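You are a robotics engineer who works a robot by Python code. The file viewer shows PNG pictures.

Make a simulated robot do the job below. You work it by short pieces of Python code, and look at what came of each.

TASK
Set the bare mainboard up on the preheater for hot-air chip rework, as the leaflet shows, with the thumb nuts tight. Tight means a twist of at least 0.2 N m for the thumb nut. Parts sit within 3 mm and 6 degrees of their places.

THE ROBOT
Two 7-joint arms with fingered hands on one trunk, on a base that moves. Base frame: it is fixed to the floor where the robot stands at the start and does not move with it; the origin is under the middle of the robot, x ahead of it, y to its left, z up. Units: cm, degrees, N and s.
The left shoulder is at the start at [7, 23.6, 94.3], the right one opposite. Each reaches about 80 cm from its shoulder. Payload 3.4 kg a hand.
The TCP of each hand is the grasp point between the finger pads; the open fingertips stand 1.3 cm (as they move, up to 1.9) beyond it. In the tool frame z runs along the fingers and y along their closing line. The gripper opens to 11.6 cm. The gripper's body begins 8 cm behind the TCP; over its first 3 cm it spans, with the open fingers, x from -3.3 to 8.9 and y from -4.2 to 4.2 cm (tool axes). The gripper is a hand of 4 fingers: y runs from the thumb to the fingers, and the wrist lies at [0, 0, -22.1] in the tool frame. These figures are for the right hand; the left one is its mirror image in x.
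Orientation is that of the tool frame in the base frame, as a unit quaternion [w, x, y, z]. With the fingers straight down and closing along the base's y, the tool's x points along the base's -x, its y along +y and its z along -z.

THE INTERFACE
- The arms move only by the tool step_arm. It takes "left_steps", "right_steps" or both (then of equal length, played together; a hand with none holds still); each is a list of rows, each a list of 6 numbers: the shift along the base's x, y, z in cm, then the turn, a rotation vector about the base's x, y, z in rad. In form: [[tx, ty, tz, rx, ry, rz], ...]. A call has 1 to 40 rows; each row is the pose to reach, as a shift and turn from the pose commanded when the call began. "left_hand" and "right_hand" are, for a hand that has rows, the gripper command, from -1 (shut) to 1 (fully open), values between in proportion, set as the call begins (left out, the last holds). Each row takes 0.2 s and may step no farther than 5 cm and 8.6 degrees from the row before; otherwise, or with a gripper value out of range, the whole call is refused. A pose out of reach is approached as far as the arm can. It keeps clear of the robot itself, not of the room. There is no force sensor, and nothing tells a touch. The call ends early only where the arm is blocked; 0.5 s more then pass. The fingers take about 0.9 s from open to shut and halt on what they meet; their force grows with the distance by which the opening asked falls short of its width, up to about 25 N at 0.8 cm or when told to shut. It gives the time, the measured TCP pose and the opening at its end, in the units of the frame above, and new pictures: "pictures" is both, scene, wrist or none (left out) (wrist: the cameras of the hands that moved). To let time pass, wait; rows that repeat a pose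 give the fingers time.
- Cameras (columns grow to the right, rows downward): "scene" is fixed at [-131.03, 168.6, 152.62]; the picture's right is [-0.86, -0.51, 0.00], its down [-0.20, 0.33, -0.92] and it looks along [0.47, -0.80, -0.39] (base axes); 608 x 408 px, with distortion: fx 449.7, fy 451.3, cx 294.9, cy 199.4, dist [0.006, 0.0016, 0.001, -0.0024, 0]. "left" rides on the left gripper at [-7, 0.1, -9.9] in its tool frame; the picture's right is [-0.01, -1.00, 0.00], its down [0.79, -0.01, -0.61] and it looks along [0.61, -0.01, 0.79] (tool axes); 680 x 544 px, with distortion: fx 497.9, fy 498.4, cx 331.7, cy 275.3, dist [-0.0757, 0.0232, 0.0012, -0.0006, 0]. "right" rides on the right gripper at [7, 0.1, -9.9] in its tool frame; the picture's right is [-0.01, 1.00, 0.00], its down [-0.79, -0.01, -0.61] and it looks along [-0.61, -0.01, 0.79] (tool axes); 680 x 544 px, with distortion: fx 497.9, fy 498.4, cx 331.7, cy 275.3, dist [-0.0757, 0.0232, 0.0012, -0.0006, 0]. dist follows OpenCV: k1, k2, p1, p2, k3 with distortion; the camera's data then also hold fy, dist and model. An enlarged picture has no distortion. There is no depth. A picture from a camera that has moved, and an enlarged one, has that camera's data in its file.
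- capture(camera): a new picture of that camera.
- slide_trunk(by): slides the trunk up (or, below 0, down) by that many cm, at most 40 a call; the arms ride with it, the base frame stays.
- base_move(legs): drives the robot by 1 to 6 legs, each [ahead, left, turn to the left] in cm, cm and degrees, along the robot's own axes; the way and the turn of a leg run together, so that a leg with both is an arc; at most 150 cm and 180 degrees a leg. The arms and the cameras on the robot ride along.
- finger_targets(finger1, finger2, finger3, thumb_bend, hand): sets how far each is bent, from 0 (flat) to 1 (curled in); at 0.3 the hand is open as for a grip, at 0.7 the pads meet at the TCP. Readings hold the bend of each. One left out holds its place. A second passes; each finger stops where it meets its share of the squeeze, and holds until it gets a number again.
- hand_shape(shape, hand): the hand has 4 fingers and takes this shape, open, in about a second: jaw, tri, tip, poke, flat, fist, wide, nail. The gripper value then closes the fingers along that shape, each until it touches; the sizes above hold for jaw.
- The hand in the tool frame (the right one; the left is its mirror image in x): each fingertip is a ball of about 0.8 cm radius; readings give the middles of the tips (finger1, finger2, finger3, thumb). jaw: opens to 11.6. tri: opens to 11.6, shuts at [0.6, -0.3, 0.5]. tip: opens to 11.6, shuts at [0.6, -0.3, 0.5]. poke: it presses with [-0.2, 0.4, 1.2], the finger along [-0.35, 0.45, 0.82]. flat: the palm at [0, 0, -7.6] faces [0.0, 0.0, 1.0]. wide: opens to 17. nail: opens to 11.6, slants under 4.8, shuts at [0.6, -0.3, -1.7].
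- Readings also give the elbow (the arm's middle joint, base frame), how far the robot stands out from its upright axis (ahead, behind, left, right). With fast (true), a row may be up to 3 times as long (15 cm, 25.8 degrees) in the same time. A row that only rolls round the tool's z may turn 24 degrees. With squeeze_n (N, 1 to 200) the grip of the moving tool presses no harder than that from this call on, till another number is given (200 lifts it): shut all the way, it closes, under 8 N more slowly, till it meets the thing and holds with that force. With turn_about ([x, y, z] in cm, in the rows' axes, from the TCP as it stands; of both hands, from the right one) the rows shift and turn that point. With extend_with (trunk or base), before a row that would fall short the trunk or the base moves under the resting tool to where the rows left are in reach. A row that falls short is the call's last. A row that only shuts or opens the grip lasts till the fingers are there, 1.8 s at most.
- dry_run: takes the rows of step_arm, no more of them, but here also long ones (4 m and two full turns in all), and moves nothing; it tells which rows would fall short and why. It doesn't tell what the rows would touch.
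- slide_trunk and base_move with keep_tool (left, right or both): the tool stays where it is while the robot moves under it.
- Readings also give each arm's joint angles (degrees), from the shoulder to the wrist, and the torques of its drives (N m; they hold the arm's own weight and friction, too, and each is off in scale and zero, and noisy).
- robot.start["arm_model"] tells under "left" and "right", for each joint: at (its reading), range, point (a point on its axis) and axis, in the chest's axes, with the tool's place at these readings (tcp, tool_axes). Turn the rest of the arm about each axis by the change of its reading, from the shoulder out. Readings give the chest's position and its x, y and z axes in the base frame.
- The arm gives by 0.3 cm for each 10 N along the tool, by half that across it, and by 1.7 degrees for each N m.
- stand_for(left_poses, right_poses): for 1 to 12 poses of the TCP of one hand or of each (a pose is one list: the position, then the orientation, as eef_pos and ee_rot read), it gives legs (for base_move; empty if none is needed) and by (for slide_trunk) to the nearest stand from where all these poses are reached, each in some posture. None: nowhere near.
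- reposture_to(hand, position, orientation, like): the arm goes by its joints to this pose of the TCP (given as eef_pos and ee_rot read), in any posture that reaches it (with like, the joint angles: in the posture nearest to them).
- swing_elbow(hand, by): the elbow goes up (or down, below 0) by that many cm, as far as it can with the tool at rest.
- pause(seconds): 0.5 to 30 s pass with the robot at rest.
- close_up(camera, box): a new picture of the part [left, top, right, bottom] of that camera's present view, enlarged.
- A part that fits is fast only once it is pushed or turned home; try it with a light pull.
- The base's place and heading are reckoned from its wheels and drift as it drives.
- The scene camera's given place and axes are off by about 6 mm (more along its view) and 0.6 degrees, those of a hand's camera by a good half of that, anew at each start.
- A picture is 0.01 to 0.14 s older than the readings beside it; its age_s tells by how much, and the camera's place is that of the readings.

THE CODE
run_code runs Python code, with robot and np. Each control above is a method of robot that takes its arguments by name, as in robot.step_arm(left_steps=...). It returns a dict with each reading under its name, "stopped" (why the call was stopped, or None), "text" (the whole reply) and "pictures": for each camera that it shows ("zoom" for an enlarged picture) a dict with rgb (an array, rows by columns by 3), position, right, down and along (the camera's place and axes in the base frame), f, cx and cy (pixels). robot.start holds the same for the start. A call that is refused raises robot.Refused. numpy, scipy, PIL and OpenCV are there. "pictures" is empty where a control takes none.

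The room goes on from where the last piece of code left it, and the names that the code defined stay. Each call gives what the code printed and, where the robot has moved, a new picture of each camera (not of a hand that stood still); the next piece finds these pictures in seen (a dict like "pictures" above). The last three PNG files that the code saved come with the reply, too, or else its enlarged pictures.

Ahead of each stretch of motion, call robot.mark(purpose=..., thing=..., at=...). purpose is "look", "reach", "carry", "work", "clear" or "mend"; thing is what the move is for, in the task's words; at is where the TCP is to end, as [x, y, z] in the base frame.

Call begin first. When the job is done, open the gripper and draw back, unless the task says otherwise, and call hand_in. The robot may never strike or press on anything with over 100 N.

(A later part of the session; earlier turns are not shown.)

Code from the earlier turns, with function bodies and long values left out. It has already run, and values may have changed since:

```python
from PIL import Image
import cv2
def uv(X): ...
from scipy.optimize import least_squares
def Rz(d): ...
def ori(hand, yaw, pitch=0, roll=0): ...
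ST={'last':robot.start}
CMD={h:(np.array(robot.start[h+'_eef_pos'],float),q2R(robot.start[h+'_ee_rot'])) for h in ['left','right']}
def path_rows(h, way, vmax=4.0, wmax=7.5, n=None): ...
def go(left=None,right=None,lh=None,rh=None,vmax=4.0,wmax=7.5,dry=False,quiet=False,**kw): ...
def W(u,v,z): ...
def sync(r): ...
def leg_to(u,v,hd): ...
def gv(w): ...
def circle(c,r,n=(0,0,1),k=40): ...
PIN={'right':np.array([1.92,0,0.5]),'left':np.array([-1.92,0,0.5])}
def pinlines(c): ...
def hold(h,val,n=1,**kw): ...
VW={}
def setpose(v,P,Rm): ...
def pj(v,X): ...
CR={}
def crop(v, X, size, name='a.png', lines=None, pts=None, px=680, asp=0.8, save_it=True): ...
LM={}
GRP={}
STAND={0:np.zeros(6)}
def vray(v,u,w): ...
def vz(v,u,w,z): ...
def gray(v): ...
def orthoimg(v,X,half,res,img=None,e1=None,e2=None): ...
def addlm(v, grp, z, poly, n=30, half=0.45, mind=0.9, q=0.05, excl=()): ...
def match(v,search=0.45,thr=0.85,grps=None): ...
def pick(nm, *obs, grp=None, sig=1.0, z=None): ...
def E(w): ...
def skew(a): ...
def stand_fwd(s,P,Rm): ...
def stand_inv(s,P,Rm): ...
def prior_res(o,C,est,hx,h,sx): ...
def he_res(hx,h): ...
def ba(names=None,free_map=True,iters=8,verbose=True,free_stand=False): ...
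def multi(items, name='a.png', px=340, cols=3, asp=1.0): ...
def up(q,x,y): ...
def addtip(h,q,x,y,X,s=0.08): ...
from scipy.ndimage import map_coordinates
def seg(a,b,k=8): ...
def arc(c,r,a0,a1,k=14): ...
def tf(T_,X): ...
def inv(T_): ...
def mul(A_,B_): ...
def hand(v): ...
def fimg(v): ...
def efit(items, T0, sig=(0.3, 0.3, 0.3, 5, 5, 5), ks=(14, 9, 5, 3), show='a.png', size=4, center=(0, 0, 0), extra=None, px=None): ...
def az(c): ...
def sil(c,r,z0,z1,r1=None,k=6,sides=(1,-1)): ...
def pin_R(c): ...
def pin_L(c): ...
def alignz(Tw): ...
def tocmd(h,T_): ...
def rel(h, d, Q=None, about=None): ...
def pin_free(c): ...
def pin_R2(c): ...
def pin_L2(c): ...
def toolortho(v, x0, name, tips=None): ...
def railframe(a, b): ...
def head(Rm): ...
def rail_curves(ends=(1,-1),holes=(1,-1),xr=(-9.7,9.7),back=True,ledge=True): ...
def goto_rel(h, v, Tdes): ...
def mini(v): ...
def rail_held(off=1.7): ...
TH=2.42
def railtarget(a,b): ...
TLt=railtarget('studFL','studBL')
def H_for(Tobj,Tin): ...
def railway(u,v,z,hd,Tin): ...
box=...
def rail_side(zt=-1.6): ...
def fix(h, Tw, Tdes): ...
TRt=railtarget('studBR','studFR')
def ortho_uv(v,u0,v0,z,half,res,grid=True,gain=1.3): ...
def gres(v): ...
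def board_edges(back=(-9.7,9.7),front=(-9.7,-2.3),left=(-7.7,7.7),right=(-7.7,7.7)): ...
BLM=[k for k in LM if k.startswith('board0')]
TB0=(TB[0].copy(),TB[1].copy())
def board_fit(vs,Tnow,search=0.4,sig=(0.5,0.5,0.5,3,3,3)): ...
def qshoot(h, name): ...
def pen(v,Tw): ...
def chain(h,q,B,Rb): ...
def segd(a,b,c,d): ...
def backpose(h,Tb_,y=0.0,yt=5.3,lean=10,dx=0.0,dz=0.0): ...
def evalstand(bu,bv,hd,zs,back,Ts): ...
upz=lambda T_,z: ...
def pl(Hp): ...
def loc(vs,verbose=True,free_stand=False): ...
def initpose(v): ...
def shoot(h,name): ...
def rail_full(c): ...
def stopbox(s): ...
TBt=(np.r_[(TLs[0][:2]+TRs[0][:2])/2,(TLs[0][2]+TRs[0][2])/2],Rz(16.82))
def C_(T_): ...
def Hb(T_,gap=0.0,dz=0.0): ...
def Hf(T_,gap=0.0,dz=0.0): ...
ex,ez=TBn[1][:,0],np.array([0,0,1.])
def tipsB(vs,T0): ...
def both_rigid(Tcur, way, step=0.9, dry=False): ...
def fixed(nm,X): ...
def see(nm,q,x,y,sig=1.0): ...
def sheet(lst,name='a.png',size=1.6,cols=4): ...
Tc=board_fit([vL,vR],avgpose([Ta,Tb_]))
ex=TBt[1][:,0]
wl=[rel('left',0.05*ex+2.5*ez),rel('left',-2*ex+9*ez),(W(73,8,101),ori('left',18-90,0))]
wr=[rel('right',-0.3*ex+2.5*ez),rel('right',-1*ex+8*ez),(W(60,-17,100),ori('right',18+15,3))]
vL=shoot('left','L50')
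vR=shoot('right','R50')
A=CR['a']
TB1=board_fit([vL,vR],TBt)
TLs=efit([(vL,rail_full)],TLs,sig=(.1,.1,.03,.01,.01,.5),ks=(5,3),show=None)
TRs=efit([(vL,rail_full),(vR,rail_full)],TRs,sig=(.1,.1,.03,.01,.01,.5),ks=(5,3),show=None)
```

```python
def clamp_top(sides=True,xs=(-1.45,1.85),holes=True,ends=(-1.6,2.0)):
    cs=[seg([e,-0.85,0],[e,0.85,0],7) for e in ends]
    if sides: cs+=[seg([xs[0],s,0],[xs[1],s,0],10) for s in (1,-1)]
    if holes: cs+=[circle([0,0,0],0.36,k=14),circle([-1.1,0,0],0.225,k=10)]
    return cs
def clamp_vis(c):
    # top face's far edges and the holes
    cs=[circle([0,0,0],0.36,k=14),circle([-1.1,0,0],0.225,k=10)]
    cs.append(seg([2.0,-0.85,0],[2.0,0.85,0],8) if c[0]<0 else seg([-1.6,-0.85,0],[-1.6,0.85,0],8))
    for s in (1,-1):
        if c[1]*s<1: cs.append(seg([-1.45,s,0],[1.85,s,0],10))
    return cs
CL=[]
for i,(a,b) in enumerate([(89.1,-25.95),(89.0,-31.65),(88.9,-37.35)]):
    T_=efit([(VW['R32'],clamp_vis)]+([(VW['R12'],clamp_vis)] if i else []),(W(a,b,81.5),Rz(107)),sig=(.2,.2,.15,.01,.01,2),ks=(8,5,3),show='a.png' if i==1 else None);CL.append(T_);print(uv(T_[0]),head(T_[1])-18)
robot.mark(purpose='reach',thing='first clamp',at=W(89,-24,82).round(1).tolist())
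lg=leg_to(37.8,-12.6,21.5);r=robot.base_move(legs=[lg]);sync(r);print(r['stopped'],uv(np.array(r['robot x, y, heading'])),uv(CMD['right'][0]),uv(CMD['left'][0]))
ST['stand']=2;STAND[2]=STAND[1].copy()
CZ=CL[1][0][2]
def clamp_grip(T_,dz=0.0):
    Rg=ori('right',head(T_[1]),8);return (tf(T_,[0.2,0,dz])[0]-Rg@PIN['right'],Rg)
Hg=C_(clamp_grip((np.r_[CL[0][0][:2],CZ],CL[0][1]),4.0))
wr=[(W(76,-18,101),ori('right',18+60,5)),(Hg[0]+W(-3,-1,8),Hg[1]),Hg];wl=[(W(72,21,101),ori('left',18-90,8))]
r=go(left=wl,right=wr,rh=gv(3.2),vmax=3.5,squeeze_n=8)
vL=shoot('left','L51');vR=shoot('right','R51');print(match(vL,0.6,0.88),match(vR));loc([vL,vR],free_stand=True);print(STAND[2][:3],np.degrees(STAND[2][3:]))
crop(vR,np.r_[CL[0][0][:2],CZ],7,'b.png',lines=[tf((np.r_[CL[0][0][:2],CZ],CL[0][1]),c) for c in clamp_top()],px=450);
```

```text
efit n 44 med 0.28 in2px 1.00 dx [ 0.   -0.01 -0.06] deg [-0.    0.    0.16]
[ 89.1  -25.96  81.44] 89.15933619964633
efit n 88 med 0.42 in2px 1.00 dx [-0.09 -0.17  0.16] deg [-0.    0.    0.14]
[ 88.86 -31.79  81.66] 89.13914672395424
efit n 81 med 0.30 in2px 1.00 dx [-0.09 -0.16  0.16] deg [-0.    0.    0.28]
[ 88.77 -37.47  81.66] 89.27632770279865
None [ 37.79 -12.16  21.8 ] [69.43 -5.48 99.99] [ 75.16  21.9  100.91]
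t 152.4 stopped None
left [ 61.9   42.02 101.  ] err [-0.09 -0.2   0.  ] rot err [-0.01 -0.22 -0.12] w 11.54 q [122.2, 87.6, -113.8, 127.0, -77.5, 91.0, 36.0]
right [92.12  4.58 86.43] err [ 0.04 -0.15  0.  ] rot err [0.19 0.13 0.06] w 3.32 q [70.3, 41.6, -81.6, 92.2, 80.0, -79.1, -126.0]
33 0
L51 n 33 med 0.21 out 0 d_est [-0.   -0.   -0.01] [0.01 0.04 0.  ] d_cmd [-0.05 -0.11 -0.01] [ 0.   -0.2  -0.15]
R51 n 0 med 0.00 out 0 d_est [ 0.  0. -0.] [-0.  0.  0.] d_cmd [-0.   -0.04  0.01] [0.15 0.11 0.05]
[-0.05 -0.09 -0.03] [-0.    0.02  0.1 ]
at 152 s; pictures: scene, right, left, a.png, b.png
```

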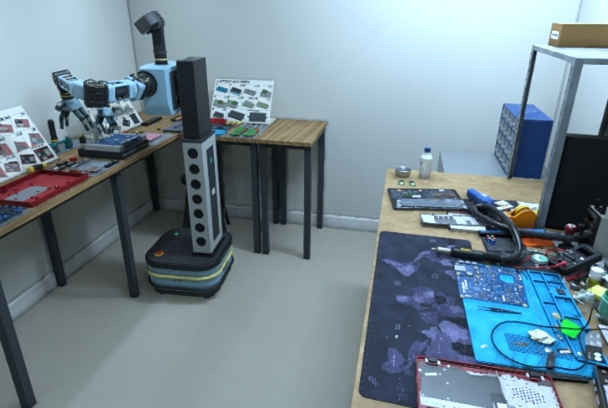

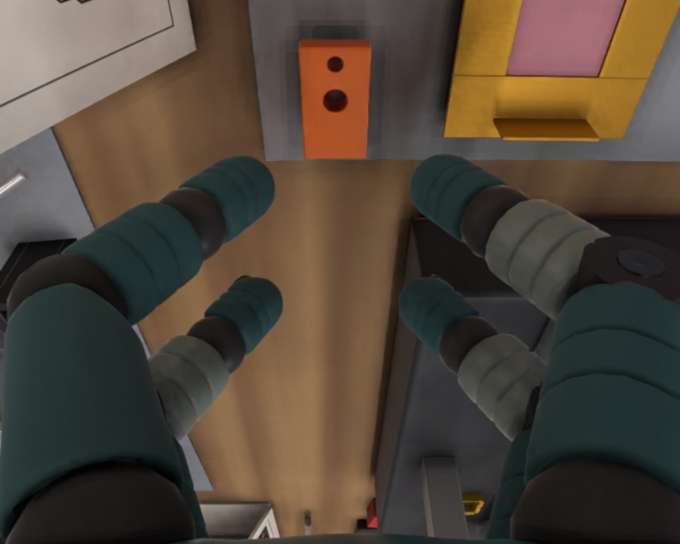

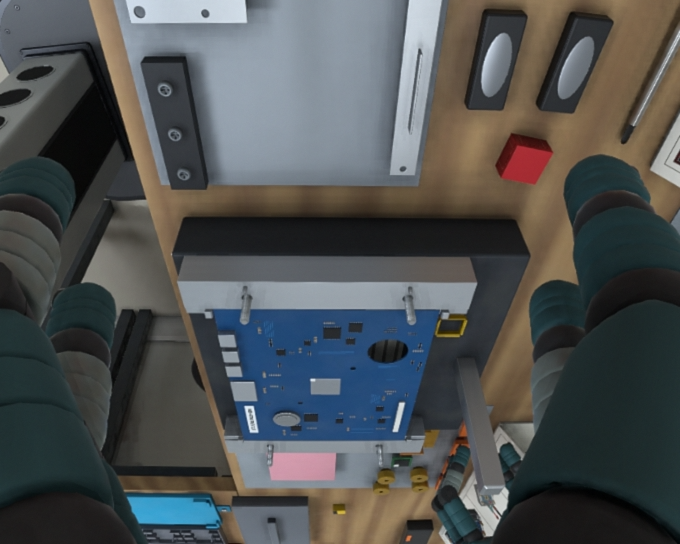

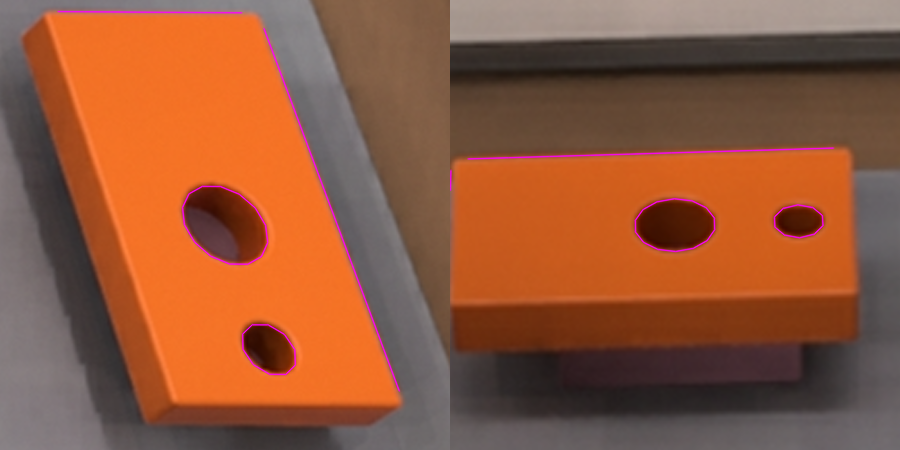

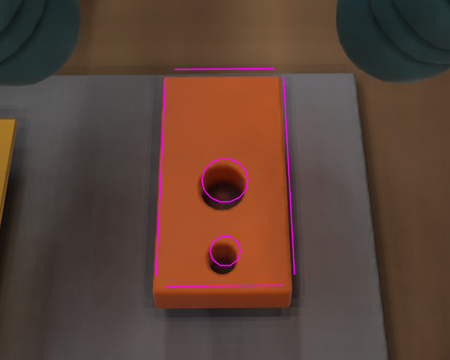

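```python
def clamp_held(): return [circle([0,0,0],0.36,k=14),circle([-1.1,0,0],0.225,k=10),seg([2.0,-0.85,0],[2.0,0.85,0],8)]+[seg([-1.5,s,0],[-0.9,s,0],4) for s in (1,-1)]+[seg([1.4,s,0],[1.9,s,0],3) for s in (1,-1)]
def pick_clamp(v,T0,name,dz=-0.04):
    T_=efit([(v,clamp_vis)],T0,sig=(.3,.3,.06,.01,.01,2),ks=(20,10,5,3),show=None);print(uv(T_[0]),head(T_[1])-18)
    Hg=clamp_grip(T_,dz)
    r=go(right=[goto_rel('right',v,(Hg[0]+[0,0,1.5],Hg[1])),goto_rel('right',v,Hg)],vmax=1.3)
    r=hold('right',-1,n=4,squeeze_n=8)
    v2=shoot('right',name);loc([v2],verbose=0)
    T0=(tf(hand(v2),PIN['right'])[0]-T_[1]@[0.2,0,dz],T_[1])
    Tw=efit([(v2,clamp_held())],T0,sig=(.2,.2,.12,2,2,3),ks=(30,18,10,5,3),size=5,show='a.png');print(uv(Tw[0]),head(Tw[1])-18,Rz(-18)@Tw[1][:,2])
    Tin=mul(inv(hand(v2)),Tw);print('tips',tf(inv(Tin),v2['tips'][[0,3]]).round(2).tolist())
    return v2,Tin
vR,Tcl=pick_clamp(vR,(W(89.0,-26.1,CZ),CL[0][1]),'R52')
```

```text
efit n 53 med 0.51 in2px 0.98 dx [ 0.04  0.07 -0.08] deg [-0.   -0.   -0.06]
[ 89.06 -26.05  81.59] 89.098642192675
t 153.7 stopped None
right [92.02  4.61 82.49] err [-0.16 -0.17  0.15] rot err [0.33 0.26 0.26] w 3.32 q [66.6, 39.8, -83.0, 88.6, 77.3, -74.9, -127.5]
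t 155.7 None w 0.84 [[1.87, 1.79, 0.48], [-1.87, 0.66, 0.43], [-1.92, -0.66, 0.44], [1.9, -1.55, 0.48]] [0.63, 0.7, 0.7, 0.65]
efit n 47 med 0.28 in2px 0.98 dx [-0.09 -0.11 -0.07] deg [-0.52 -0.35  0.08]
[ 88.8  -26.13  81.6 ] 89.1802544876023 [-0.    0.01  1.  ]
tips [[0.32, 1.67, 0.07], [0.29, -1.67, 0.04]]
at 156 s; pictures: scene, right, a.png
```

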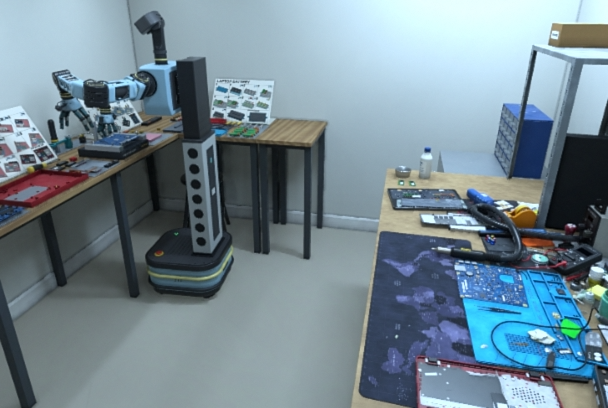

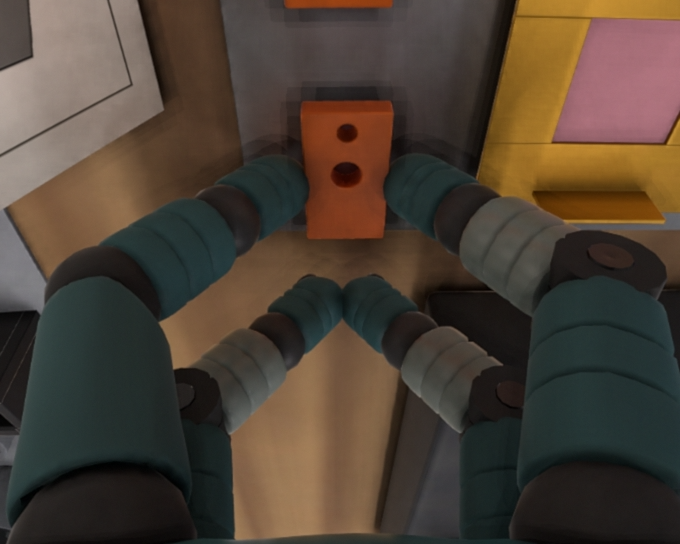

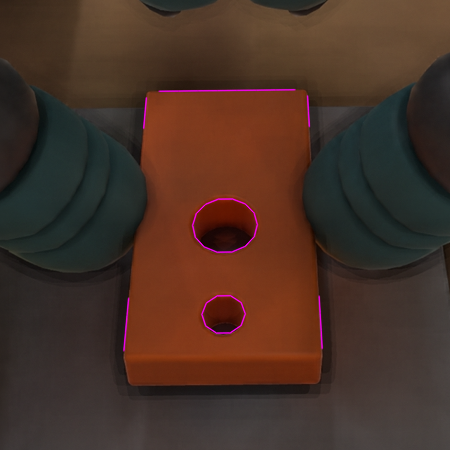

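```python
CT=0.6
def clamp_target(k):
    T_=TRs if k[1]=='R' else TLs;s={'BR':1,'FR':-1,'FL':1,'BL':-1}[k]
    st=LM['stud'+k]['X'];hole=tf(T_,[s*5.5,0,0])[0];pin=tf(T_,[s*5.5,-1.1,0])[0]
    o=st+0.4*(hole-st);o[2]=GRP['board1']+CT;x=o-pin;x[2]=0
    return (o,Rz(np.degrees(np.arctan2(x[1],x[0]))))
def report(Tw,Tt): print('off',uv(Tw[0]-Tt[0]),'yaw %.2f'%((head(Tw[1])-head(Tt[1])+180)%360-180),'up',Rz(-18)@Tw[1][:,2])
def clamp_look(name,Tin,Tt,ks=(20,10,5,3),left=False):
    v=shoot('right',name);n=match(v,0.45,0.88);loc([v])
    Tw=efit([(v,clamp_held())],mul(hand(v),Tin),sig=(.15,.15,.08,3,3,3),ks=ks,size=5,show='a.png');report(Tw,Tt)
    return v,Tw,mul(inv(hand(v)),Tw)
k='BR';Tt=clamp_target(k);print(uv(Tt[0]),head(Tt[1])-18)
hov=GRP['studtop']+CT-Tt[0][2]
Hh=C_(H_for((Tt[0]+[0,0,hov+0.6],Tt[1]),Tcl))
robot.mark(purpose='carry',thing='clamp onto the rear right stud',at=(Hh[0]-[0,0,hov]).round(1).tolist())
r=go(right=[rel('right',[0,0,2]),rel('right',W(-2,0.5,8.5)),(Hh[0]+W(3,-1.5,2.5),Hh[1]),(Hh[0]+[0,0,1.5],Hh[1]),Hh],vmax=2.5)
vR,Tw,Tcl=clamp_look('R53',Tcl,Tt)
vL=shoot('left','L53');match(vL,0.45,0.88);loc([vL])
def clampbox(): return box(-1.6,2.0,-1,1,-CT,0)
crop(vL,Tw[0],7,'b.png',lines=[tf(Tw,c) for c in clampbox()],px=450);
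```

```text
[ 77.12 -18.59  87.55] 87.30638627502753
t 158.4 stopped None
right [78.49  8.2  91.19] err [-0.2  -0.08  0.12] rot err [-0.04 -0.01  0.31] w 1.04 q [72.3, 40.1, -82.4, 118.0, 77.6, -84.2, -97.1]
R53 n 6 med 0.60 out 0 d_est [0.03 0.13 0.04] [-0.08  0.13 -0.1 ] d_cmd [-0.16  0.03  0.06] [-0.23  0.15  0.15]
efit n 47 med 0.38 in2px 0.91 dx [ 0.02  0.03 -0.01] deg [ 1.09 -0.65 -0.05]
off [-0.11  0.1   2.73] yaw 0.11 up [-0.01 -0.01  1.  ]
L53 n 33 med 0.17 out 0 d_est [-0.    0.   -0.01] [0.   0.04 0.  ] d_cmd [-0.07 -0.1  -0.02] [-0.01 -0.2  -0.14]
at 158 s; pictures: scene, right, a.png, b.png
```

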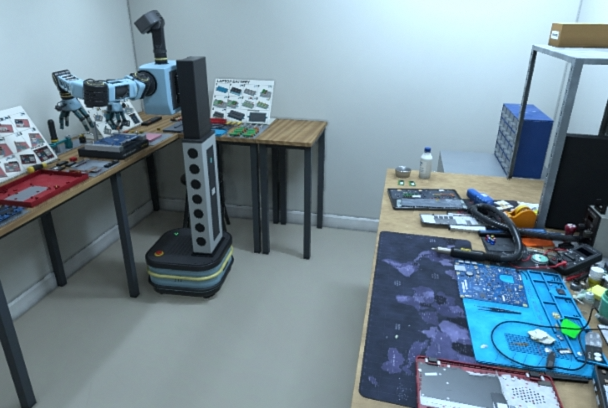

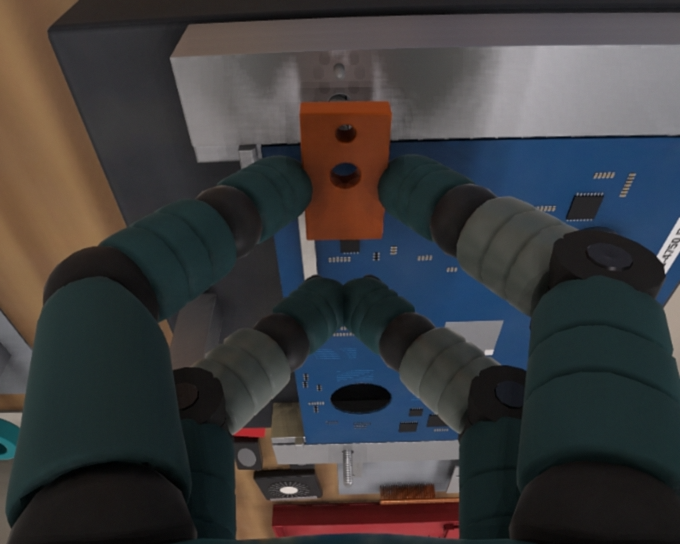

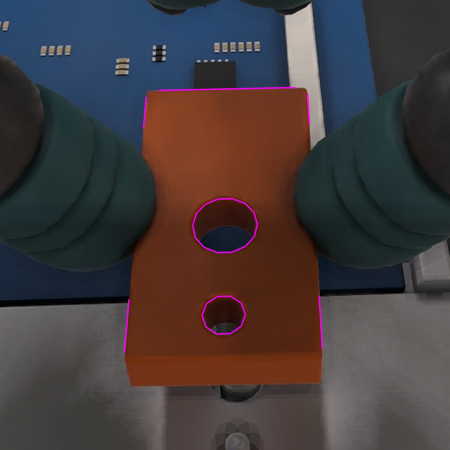

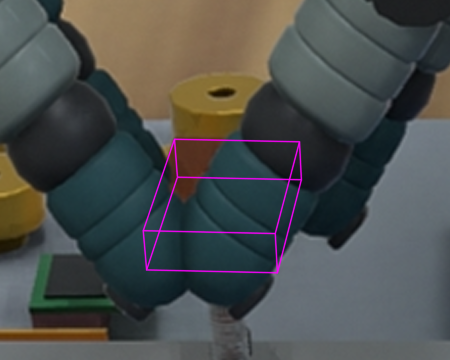

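```python
print(match(vR,0.3,0.75));loc([vR])
pinl=lambda T_,s:[tf(T_,c) for c in [circle([s*5.5,-1.1,0],0.15,k=12),circle([s*5.5,-1.1,0.5],0.1,k=12),circle([s*5.5,0,0],0.37)]]
multi([(vR,tf(TRs,[5.5,-0.8,0.2])[0],3,pinl(TRs,1)+[tf(TRs,seg([4,-1.6,0],[7,-1.6,0]))]),(VW['R50'],tf(TRs,[5.5,-0.8,0.2])[0],3,pinl(TRs,1)),(VW['L50'],tf(TLs,[5.5,-0.8,0.2])[0],3,pinl(TLs,1))],'a.png')
crop(vR,(1080,860),2100,'b.png',px=700,pts=[LM[k]['X'] for k in vR['obs']]+[LM['studBL']['X']],lines=[tf(TRs,c) for c in box(-10,10,-1.6,1.8,-TH,0)+stopbox(1)]);
```

```text
13
R53 n 13 med 1.13 out 2 d_est [0.06 0.1  0.04] [0.02 0.08 0.03] d_cmd [-0.13  0.    0.05] [-0.13  0.1   0.28]
at 158 s; pictures: a.png, b.png
```

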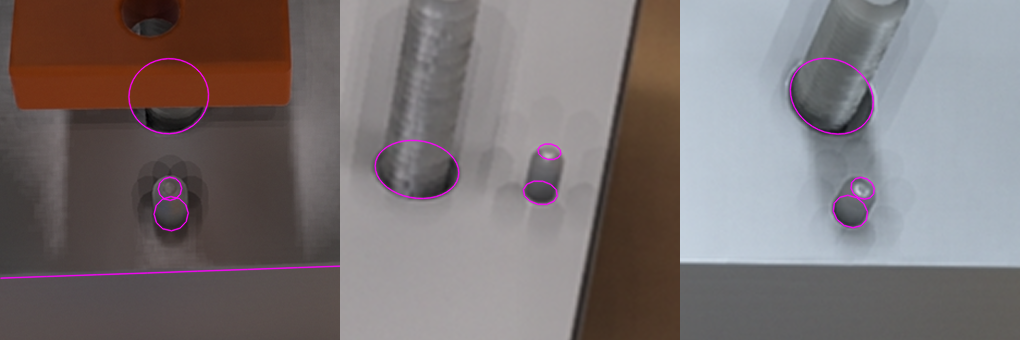

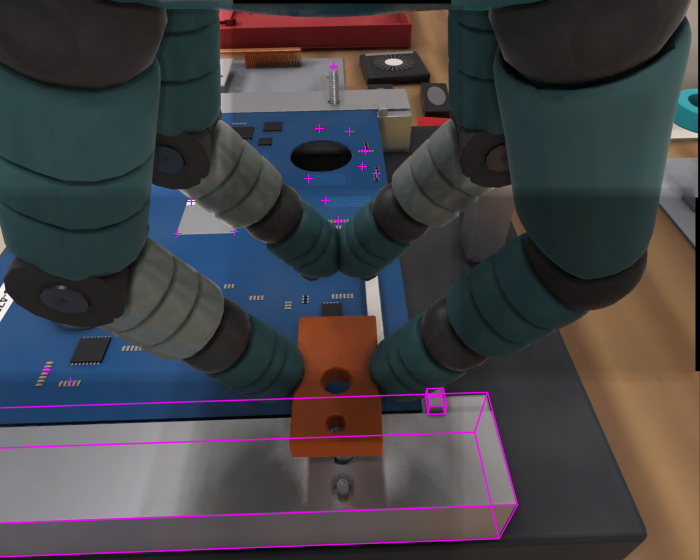

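```python
v50=VW['L50'];res=0.03
im,e1,e2,m=orthoimg(v50,TB1[0]*[1,1,0]+[0,0,GRP['board1']],10.2,res,img=v50['rgb'])
imf=im.astype(float);pad=((imf[...,0]>110)&(imf[...,0]>imf[...,2]*0.75)).astype(np.uint8);dark=(imf[...,2]<70).astype(np.uint8)
nlab,lab,st_,cen=cv2.connectedComponentsWithStats(cv2.dilate(pad,np.ones((7,7),np.uint8)))
cnt=0;have=np.array([LM[k]['X'] for k in LM if k.startswith('board1')])
for i in range(1,nlab):
    x,y=cen[i]
    X=TB1[0]*[1,1,0]+[0,0,GRP['board1']]+(x-m)*res*e1+(y-m)*res*e2;b=tf(inv(TB1),X)[0]
    if abs(b[0])>7.6 or abs(b[1])>9.5 or st_[i,4]>1100 or st_[i,4]<120: continue
    if dark[int(y)-20:int(y)+20,int(x)-20:int(x)+20].mean()>0.06 or np.linalg.norm(have-X,axis=1).min()<0.5: continue
    nm='board1_a%d'%i;LM[nm]=dict(X=X,grp='board1',ref='L50',half=0.5,on=True);v50['obs'][nm]=(*pj(v50,X)[0],0.5);cnt+=1
print(cnt)
for n in ['R50','L51','L53','R53']: print(match(VW[n],0.25,0.85),end=' ')
ba(verbose=3)
Tt=clamp_target('BR');Tw=mul(hand(vR),Tcl);report(Tw,Tt)
base=fix('right',Tw,Tt)
r=go(right=[(base[0]+[0,0,hov+0.3],base[1]),(base[0]+[0,0,hov-0.7],base[1])],vmax=0.35)
vR,Tw,Tcl=clamp_look('R54',Tcl,Tt)
```

```text
6
31 41 41 16 R52 n 0 med 0.00 out 0 d_est [0. 0. 0.] [ 0. -0. -0.] d_cmd [-0.13 -0.09  0.09] [0.28 0.27 0.21]
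R53 n 16 med 0.35 out 0 d_est [0.03 0.03 0.02] [ 0.04  0.1  -0.04] d_cmd [-0.15 -0.07  0.03] [-0.11  0.12  0.21]
L53 n 41 med 0.15 out 0 d_est [-0.02 -0.02 -0.01] [ 0.01  0.02 -0.02] d_cmd [-0.08 -0.12 -0.02] [-0.01 -0.21 -0.17]
{'right': [0.37, -0.27, -0.34, -0.09, 0.03, -0.03], 'left': [-0.18, -0.25, 0.15, 0.44, 0.17, 0.54]} {'grill': np.float64(84.454), 'board0': np.float64(81.744), 'studtop': np.float64(89.026), 'board1': np.float64(86.951)}
off [-0.09  0.05  2.72] yaw 0.25 up [-0.01 -0.01  1.  ]
t 159.7 stopped None
right [78.76  8.33 89.7 ] err [-0.05  0.06 -0.  ] rot err [ 0.15  0.01 -0.13] w 1.04 q [71.2, 39.3, -83.5, 116.2, 76.4, -83.5, -97.3]
R54 n 12 med 0.50 out 0 d_est [ 0.   -0.08  0.02] [ 0.03  0.13 -0.01] d_cmd [-0.05 -0.03 -0.03] [ 0.14  0.13 -0.16]
efit n 45 med 0.32 in2px 0.89 dx [ 0. -0.  0.] deg [-0.4  -0.2  -0.12]
off [0.1  0.   1.31] yaw -0.48 up [-0.  0.  1.]
at 160 s; pictures: scene, right, a.png
```

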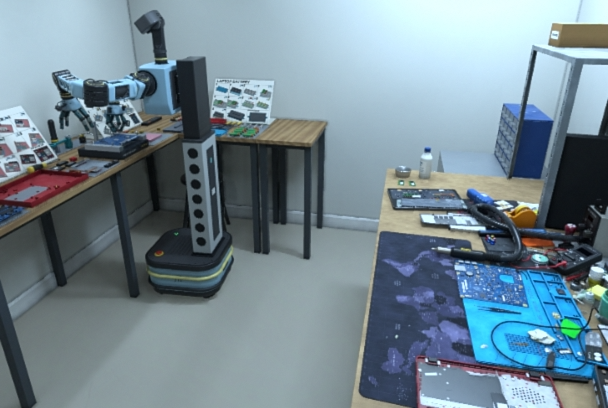

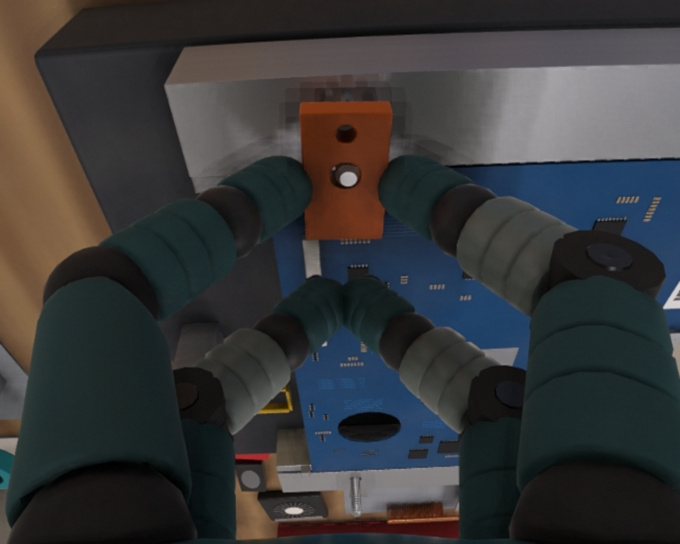

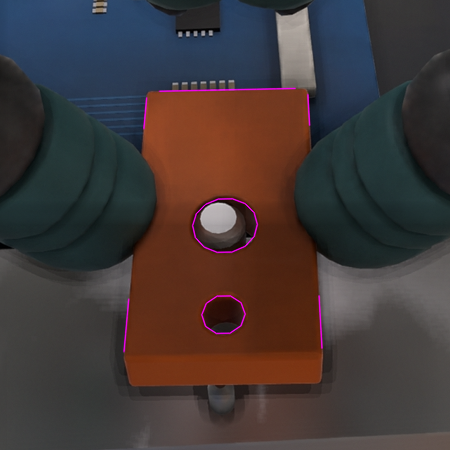

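```python
def clamp_finish(Tw,Tt,name,zrel=0.33):
    base=fix('right',Tw,Tt);b0=0.8*base[0]+0.2*(CMD['right'][0]-[0,0,Tw[0][2]-Tt[0][2]])
    r=go(right=[(b0+[0,0,0.8],base[1]),(b0+[0,0,zrel],base[1])],vmax=0.4)
    robot.mark(purpose='clear',thing='clamp',at=(CMD['right'][0]+[0,0,4]).round(1).tolist())
    r=hold('right',gv(3.2),n=2)
    r=go(right=[rel('right',[0,0,3.5])],vmax=2,quiet=True)
    v=shoot('right',name);match(v,0.45,0.85);loc([v])
    T_=efit([(v,clamp_vis)],Tt,sig=(.1,.1,.3,3,3,4),ks=(16,10,5,3),size=6,show='a.png');report(T_,Tt)
    return v,T_
vR,T_=clamp_finish(Tw,Tt,'R55');TCL={'BR':T_}
```

```text
t 160.6 stopped None
right [78.73  8.27 88.81] err [0.01 0.03 0.08] rot err [ 0.21  0.06 -0.28] w 1.04 q [70.2, 39.4, -84.1, 115.6, 75.6, -82.3, -98.3]
t 161.8 None w 3.25 [[1.93, 2.49, 0.38], [-1.85, 2.42, 0.46], [-1.91, -2.4, 0.57], [1.84, -2.38, 0.45]] [0.59, 0.59, 0.59, 0.59]
R55 n 22 med 0.39 out 1 d_est [-0.   -0.04 -0.01] [ 0.06  0.13 -0.07] d_cmd [-0.05 -0.07  0.1 ] [ 0.23  0.16 -0.25]
efit n 52 med 0.26 in2px 0.96 dx [ 0.03  0.06 -0.13] deg [ 0.12  0.2  -0.1 ]
off [ 0.05  0.05 -0.13] yaw -0.10 up [ 0. -0.  1.]
at 163 s; pictures: scene, right, a.png
```

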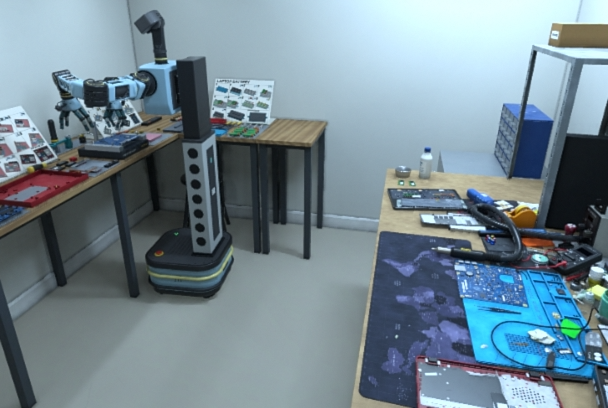

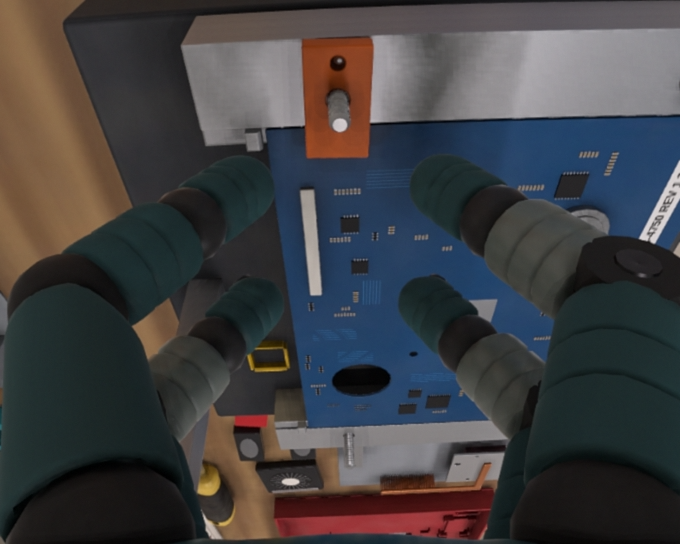

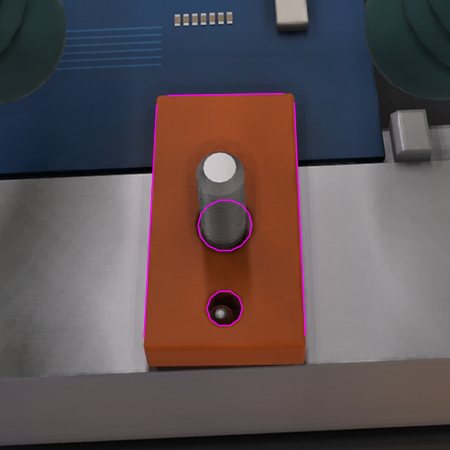

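```python
CT=0.56
def fetch_clamp(i,via,n1,n2):
    T0=(W(89.06-0.1*i,-26.05-5.7*i,81.62),CL[0][1])
    Hg=C_(clamp_grip(T0,4.0))
    robot.mark(purpose='reach',thing='clamp',at=(Hg[0]-[0,0,4]).round(1).tolist())
    r=go(right=via+[(Hg[0]+W(-1.5,0.5,4.5),Hg[1]),Hg],rh=gv(3.2),vmax=3.5)
    v=shoot('right',n1);loc([v],verbose=0)
    return pick_clamp(v,T0,n2)
def carry_clamp(k,via,Tin,name):
    Tt=clamp_target(k);hov=GRP['studtop']+CT-Tt[0][2]
    Hh=C_(H_for((Tt[0]+[0,0,hov+0.55],Tt[1]),Tin))
    robot.mark(purpose='carry',thing='clamp onto its stud',at=(Hh[0]-[0,0,hov]).round(1).tolist())
    w=[rel('right',[0,0,2]),rel('right',W(-1.5,0.3,7))]+via+[(Hh[0]+[0,0,1.5],Hh[1]),Hh]
    r=robot.dry_run(right_steps=path_rows('right',w,3))
    assert 'every row' in r['text'],r['text']
    r=go(right=w,vmax=3)
    v,Tw,Tin=clamp_look(name,Tin,Tt)
    return v,Tw,Tin,Tt,hov
vR,Tcl=fetch_clamp(1,[(W(81,-21,93.5),CMD['right'][1])],'R56','R57')
vR,Tw,Tcl,Tt,hov=carry_clamp('FR',[(W(75,-25,93.5),ori('right',107,8))],Tcl,'R58')
```

```text
t 164.7 stopped None
right [93.67 -0.65 86.43] err [-0.14  0.13  0.02] rot err [0.13 0.1  0.01] w 3.27 q [69.8, 49.7, -81.3, 94.2, 81.9, -78.0, -131.9]
efit n 52 med 0.36 in2px 0.98 dx [-0.05 -0.07 -0.06] deg [-0.   -0.    0.01]
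[ 88.89 -31.8   81.56] 89.1702237882628
t 166.0 stopped None
right [93.9  -1.14 82.28] err [-0.01 -0.12 -0.08] rot err [0.28 0.18 0.05] w 3.27 q [65.9, 48.7, -82.5, 91.0, 79.5, -73.5, -133.8]
t 168.1 None w 1.2 [[1.92, 1.49, 0.39], [-1.97, 0.72, 0.54], [-1.99, -0.41, 0.41], [1.89, -1.65, 0.42]] [0.65, 0.7, 0.72, 0.63]
efit n 26 med 0.16 in2px 0.92 dx [0.08 0.01 0.12] deg [ 3.59  0.51 -0.83]
[ 89.   -31.95  81.65] 88.3581663308169 [-0.01 -0.06  1.  ]
tips [[0.17, 1.57, -0.05], [0.25, -1.57, -0.1]]
t 171.1 stopped None
right [67.92  4.94 90.76] err [-0.   -0.02  0.13] rot err [-0.11 -0.09  0.15] w 1.14 q [70.0, 37.7, -86.8, 136.7, 71.9, -90.7, -76.7]
R58 n 10 med 0.27 out 0 d_est [-0.01 -0.01  0.01] [-0.04  0.01 -0.05] d_cmd [-0.07 -0.05  0.08] [-0.16 -0.01  0.16]
efit n 29 med 0.32 in2px 0.86 dx [-0.04  0.06 -0.04] deg [-1.07 -0.05  0.59]
off [-0.09  0.04  2.66] yaw 0.76 up [0.01 0.02 1.  ]
at 171 s; pictures: scene, right, a.png
```

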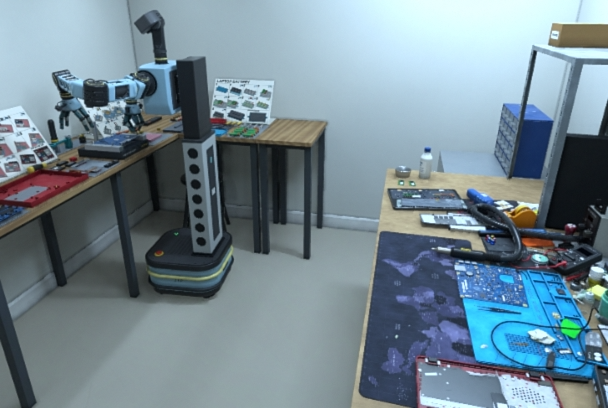

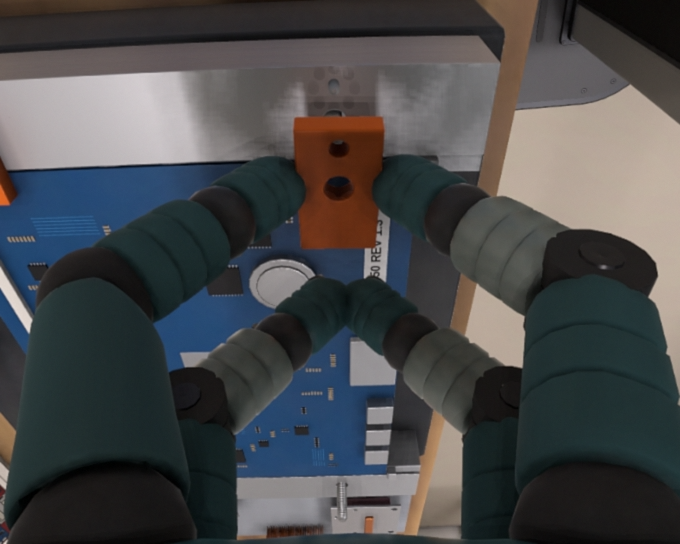

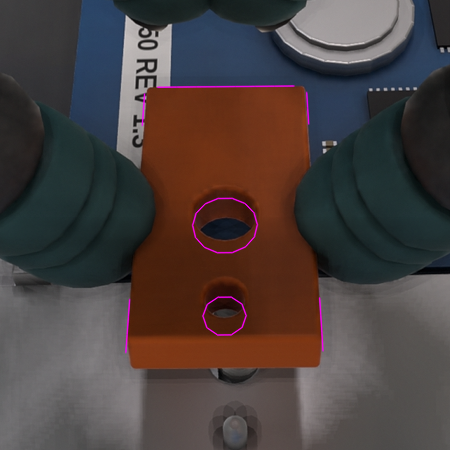

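```python
def pfit(picks,T0,sig=(0.5,0.5,0.5,20,20,20)):
    # picks: (crop,x,y,model point)
    data=[(up(q,x,y),np.array(X,float)) for q,x,y,X in picks]
    def TT(x): return (T0[0]+x[:3],E(x[3:])@T0[1])
    def er(x): return np.concatenate([pj(v,tf(TT(x),X))[0]-[u,w] for (v,u,w),X in data])
    s=least_squares(lambda x:np.r_[er(x)/1.5,x/np.r_[sig[:3],np.radians(sig[3:])]],np.zeros(6));print('pfit',er(s.x).round(1));return TT(s.x)
A=CR['a']
T0=pfit([(A,225,214,[0,0,0]),(A,225,298,[-1.1,0,0]),(A,147,87,[2,1,0]),(A,306,87,[2,-1,0]),(A,128,335,[-1.6,1,0]),(A,322,335,[-1.6,-1,0])],Tw)
def clamp_held(): return [circle([0,0,0],0.36,k=14),circle([-1.1,0,0],0.225,k=10),seg([2.0,-0.85,0],[2.0,0.85,0],8),seg([-1.6,-0.85,-CT],[-1.6,0.85,-CT],8)]+[seg([-1.5,s,0],[-1.0,s,0],4) for s in (1,-1)]+[seg([1.5,s,0],[1.9,s,0],3) for s in (1,-1)]
Tw=efit([(vR,clamp_held())],T0,sig=(.1,.1,.1,3,3,3),ks=(5,3),size=5,show='a.png');report(Tw,Tt)
Tcl=mul(inv(hand(vR)),Tw);print('tips',tf(inv(Tcl),vR['tips'][[0,3]]).round(2).tolist())
v57=VW['R57'];crop(v57,tf(mul(hand(v57),Tcl),[0,0,0])[0],5,'b.png',lines=[tf(mul(hand(v57),Tcl),c) for c in clamp_held()],px=400,asp=1);
```

```text
pfit [-0.9  2.5 -0.2  4.2 -1.8 -0.6  2.3 -0.8  0.8 -2.7 -0.2 -2.5]
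efit n 55 med 0.33 in2px 0.93 dx [ 0.   -0.04  0.05] deg [ 0.94 -0.46  0.06]
off [-0.08  0.26  2.54] yaw 0.77 up [0.01 0.09 1.  ]
tips [[-0.11, 1.55, 0.1], [-0.09, -1.59, 0.09]]
at 171 s; pictures: a.png, b.png
```

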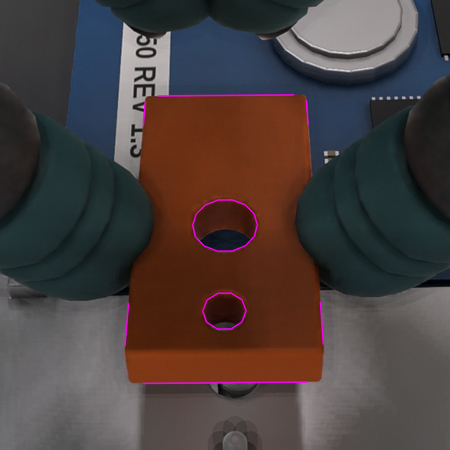

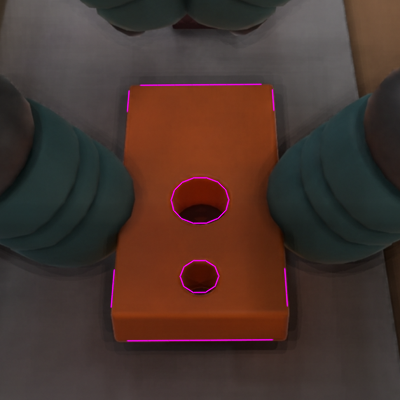

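```python
import io,contextlib
def escore(items,T_):
    # mean edge strength along the projected model
    tot=[]
    for it in items:
        v,cf=it[:2];im=fimg(v);cs=cf(tf(inv(T_),v['position'])[0]) if callable(cf) else cf
        for c in cs:
            p=pj(v,tf(T_,c));t=np.gradient(p,axis=0);t/=np.linalg.norm(t,axis=1)[:,None]+1e-9;nn=np.c_[-t[:,1],t[:,0]]
            a,b=[np.stack([map_coordinates(im[...,ch],[q[:,1],q[:,0]],order=1) for ch in range(3)],-1) for q in (p+1.5*nn,p-1.5*nn)]
            tot.append(np.minimum(np.linalg.norm(a-b,axis=1),12))
    return np.concatenate(tot).mean()
def mfit(items,T0,offs,**kw):
    best=None;show=kw.pop('show','a.png')
    cands=sorted([((T0[0]+T0[1]@np.array(o,float),T0[1])) for o in offs],key=lambda T_:-escore(items,T_))[:4]+[T0]
    for Tc_ in cands:
        try:
            with contextlib.redirect_stdout(io.StringIO()): T_=efit(items,Tc_,show=None,**kw)
        except Exception as e: continue
        s=escore(items,T_)
        if best is None or s>best[0]: best=(s,T_)
    kw['ks']=(3,);print('score %.1f'%best[0],end=' ');return efit(items,best[1],show=show,**kw)
def grid(rx,ry,st=0.06): return [(x,y,0) for x in np.arange(-rx,rx+1e-6,st) for y in np.arange(-ry,ry+1e-6,st)]
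def pick_clamp(v,T0,name,dz=-0.04):
    T_=mfit([(v,clamp_vis)],T0,grid(.42,.36),sig=(.3,.3,.06,.01,.01,2),ks=(8,5,3),show=None);print(uv(T_[0]),head(T_[1])-18)
    Hg=clamp_grip(T_,dz)
    r=go(right=[goto_rel('right',v,(Hg[0]+[0,0,1.5],Hg[1])),goto_rel('right',v,Hg)],vmax=1.3)
    r=hold('right',-1,n=4,squeeze_n=8)
    v2=shoot('right',name);loc([v2],verbose=0)
    Tw=mfit([(v2,clamp_held())],T_,grid(.42,.36),sig=(.2,.2,.12,2,2,3),ks=(10,5,3),size=5,show='b.png');print(uv(Tw[0]),head(Tw[1])-18,Rz(-18)@Tw[1][:,2])
    Tin=mul(inv(hand(v2)),Tw);print('tips',tf(inv(Tin),v2['tips'][[0,3]]).round(2).tolist())
    return v2,Tin
def clamp_look(name,Tin,Tt):
    v=shoot('right',name);n=match(v,0.45,0.85);loc([v])
    Tw=mfit([(v,clamp_held())],mul(hand(v),Tin),grid(.18,.24),sig=(.15,.15,.08,3,3,3),ks=(10,5,3),size=5,show='a.png');report(Tw,Tt)
    return v,Tw,mul(inv(hand(v)),Tw)
def thread_clamp(Tw,Tt,hov,Tin,name):
    base=fix('right',Tw,Tt)
    r=go(right=[(base[0]+[0,0,hov+0.3],base[1]),(base[0]+[0,0,hov-0.7],base[1])],vmax=0.35)
    return clamp_look(name,Tin,Tt)
base=fix('right',Tw,Tt)
r=go(right=[(base[0]+[0,0,hov+0.3],base[1])])
vR,Tw,Tcl=clamp_look('R59',Tcl,Tt)
if np.linalg.norm((Tw[0]-Tt[0])[:2])<0.2:
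    vR,Tw,Tcl=thread_clamp(Tw,Tt,hov,Tcl,'R60')
```

```text
t 171.8 stopped None
right [68.11  4.57 90.59] err [-0.01 -0.1  -0.04] rot err [ 0.13  0.3  -0.06] w 1.14 q [67.8, 44.2, -85.8, 140.2, 69.4, -84.8, -78.8]
R59 n 11 med 0.30 out 0 d_est [-0.02 -0.05  0.02] [-0.14 -0.01 -0.06] d_cmd [-0.04 -0.13  0.02] [ 0.01  0.26 -0.06]
score 11.9 efit n 56 med 0.33 in2px 0.91 dx [-0. -0.  0.] deg [-0.02  0.06  0.03]
off [-0.01 -0.08  2.32] yaw -0.23 up [ 0. -0.  1.]
t 173.0 stopped None
right [68.04  4.84 89.68] err [-0.06  0.09  0.01] rot err [ 0.27  0.42 -0.29] w 1.14 q [66.9, 43.8, -86.9, 139.4, 67.5, -84.0, -78.9]
R60 n 10 med 0.26 out 0 d_est [ 0.02 -0.06  0.08] [-0.16 -0.02 -0.05] d_cmd [-0.07  0.02  0.06] [ 0.18  0.33 -0.32]
score 12.0 efit n 54 med 0.24 in2px 0.98 dx [ 0.   -0.    0.01] deg [-0.06 -0.03 -0.  ]
off [0.01 0.12 1.42] yaw -0.31 up [0.   0.06 1.  ]
at 173 s; pictures: scene, right, a.png
```

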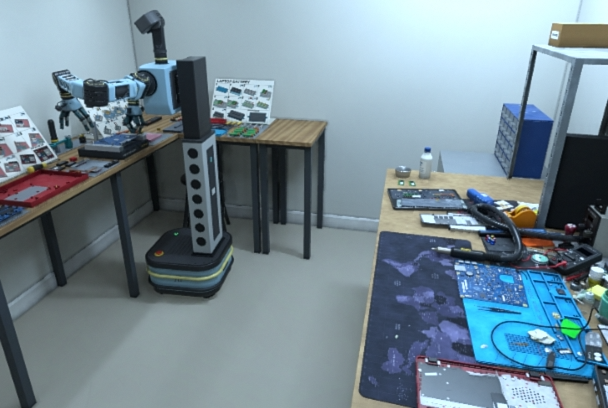

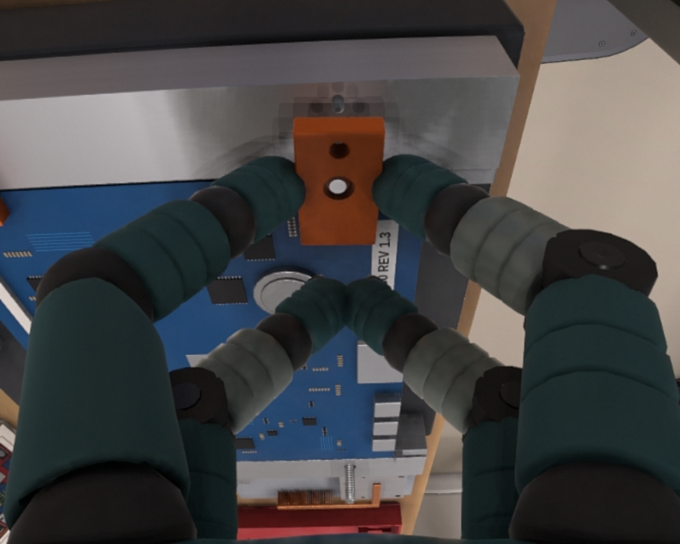

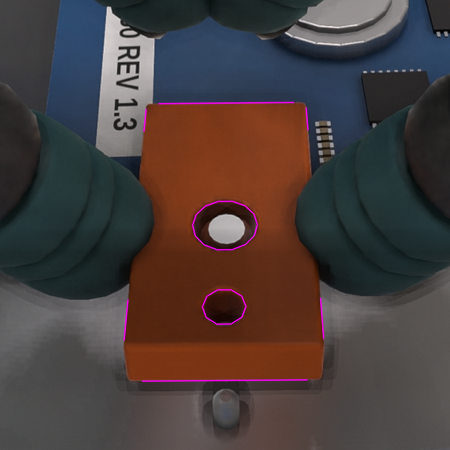

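```python
def clamp_finish(Tw,Tt,name,zrel=0.33):
    Tl=(Tw[0]-Tw[1][:,2]*CT/2+[0,0,CT/2],Rz(head(Tw[1])))
    base=fix('right',Tl,Tt);b0=0.8*base[0]+0.2*(CMD['right'][0]-[0,0,Tw[0][2]-Tt[0][2]])
    r=go(right=[(b0+[0,0,0.8],base[1]),(b0+[0,0,zrel],base[1])],vmax=0.4)
    robot.mark(purpose='clear',thing='clamp',at=(CMD['right'][0]+[0,0,4]).round(1).tolist())
    r=hold('right',gv(3.2),n=2)
    r=go(right=[rel('right',[0,0,3.5])],vmax=2,quiet=True)
    v=shoot('right',name);match(v,0.45,0.85);loc([v])
    T_=efit([(v,clamp_vis)],Tt,sig=(.1,.1,.3,3,3,4),ks=(16,10,5,3),size=6,show='a.png');report(T_,Tt)
    return v,T_
vR,T_=clamp_finish(Tw,Tt,'R61');TCL['FR']=T_
```

```text
t 173.9 stopped None
right [68.02  4.64 88.76] err [-0.09 -0.03  0.18] rot err [ 0.21  0.28 -0.04] w 1.14 q [65.8, 44.0, -88.2, 138.8, 65.7, -83.1, -79.9]
t 175.9 None w 2.81 [[1.87, 1.4, 0.21], [-1.9, 1.33, 0.16], [-1.9, -1.36, 0.05], [1.91, -1.94, 0.27]] [0.67, 0.68, 0.68, 0.59]
R61 n 18 med 0.38 out 0 d_est [-0.01  0.   -0.  ] [-0.12  0.03 -0.02] d_cmd [-0.12 -0.01  0.08] [-0.13  0.22 -0.17]
efit n 51 med 0.22 in2px 0.96 dx [ 0.09  0.04 -0.07] deg [ 0.17 -0.08 -2.53]
off [ 0.09  0.01 -0.07] yaw -2.53 up [-0. -0.  1.]
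at 177 s; pictures: scene, right, a.png
```

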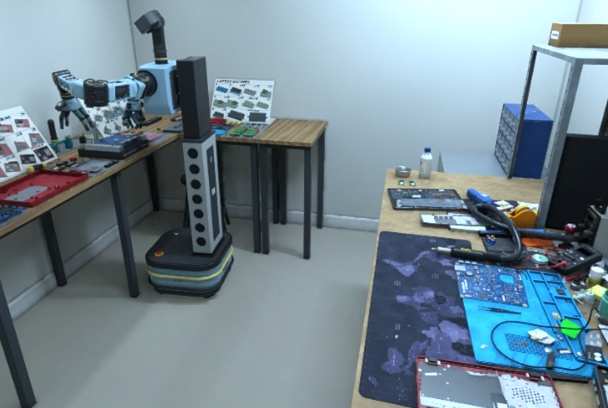

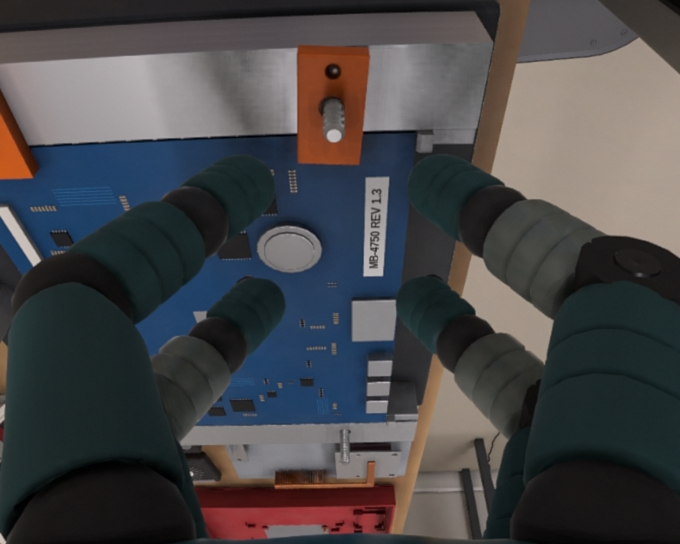

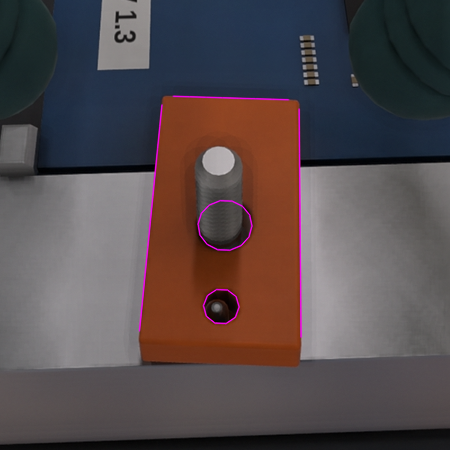

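```python
print({k:round(head(T_[1])-18,1) for k,T_ in TCL.items()})
def clamp_target(k):
    T_=TRs if k[1]=='R' else TLs;s={'BR':1,'FR':-1,'FL':1,'BL':-1}[k]
    st=LM['stud'+k]['X'];hole=tf(T_,[s*5.5,0,0])[0]
    o=st+0.5*(hole-st);o[2]=GRP['board1']+CT
    return (o,Rz(17+(90 if k[1]=='R' else -90)))
vR,Tcl=fetch_clamp(2,[(W(74,-25,93.5),ori('right',107,8))],'R62','R63')
via=[(W(80,-28,96),ori('right',18+50,6)),(W(74,-15,97),ori('right',18-10,4)),(W(74,-4,96),ori('right',18-65,6))]
vR,Tw,Tcl,Tt,hov=carry_clamp('BL',via,Tcl,'R64')
```

```text
{'BR': np.float64(87.1), 'FR': np.float64(84.7)}
t 179.4 stopped None
right [95.31 -6.04 86.4 ] err [-0.15  0.2  -0.02] rot err [0.22 0.03 0.01] w 3.09 q [67.3, 57.2, -79.0, 94.0, 83.5, -77.2, -139.8]
score 12.0 efit n 53 med 0.54 in2px 0.91 dx [-0.    0.01 -0.03] deg [-0.   -0.    0.01]
[ 88.8  -37.35  81.54] 89.23414518216886
t 180.8 stopped None
right [95.45 -6.38 82.4 ] err [-0.04 -0.03  0.02] rot err [ 0.04  0.09 -0.18] w 3.09 q [63.5, 55.3, -80.4, 90.4, 81.0, -72.9, -141.3]
t 182.7 None w 0.93 [[1.88, 1.66, 0.44], [-1.86, 0.43, 0.37], [-1.94, -0.62, 0.42], [1.91, -1.46, 0.37]] [0.63, 0.71, 0.71, 0.66]
score 11.7 efit n 56 med 0.30 in2px 0.95 dx [ 0.   -0.01  0.01] deg [-0.04 -0.26 -0.01]
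[ 88.63 -37.33  81.65] 88.72440655879856 [-0.03  0.01  1.  ]
tips [[0.08, 1.46, 0.01], [0.06, -1.66, -0.04]]
t 188.7 stopped None
right [72.92 25.58 90.99] err [ 0.01 -0.16  0.19] rot err [-0.24  0.01  0.19] w 0.78 q [80.1, -12.3, -89.9, 70.0, 77.6, -97.4, 86.7]
R64 n 12 med 0.19 out 0 d_est [ 0.06 -0.01 -0.08] [ 0.03  0.   -0.11] d_cmd [ 0.1  -0.15  0.02] [-0.23 -0.01  0.14]
score 12.0 efit n 56 med 0.29 in2px 0.93 dx [ 0.   -0.01 -0.02] deg [-0.06 -0.28  0.03]
off [-0.02 -0.22  2.55] yaw 0.60 up [-0.05  0.01  1.  ]
at 189 s; pictures: scene, right, b.png, a.png
```

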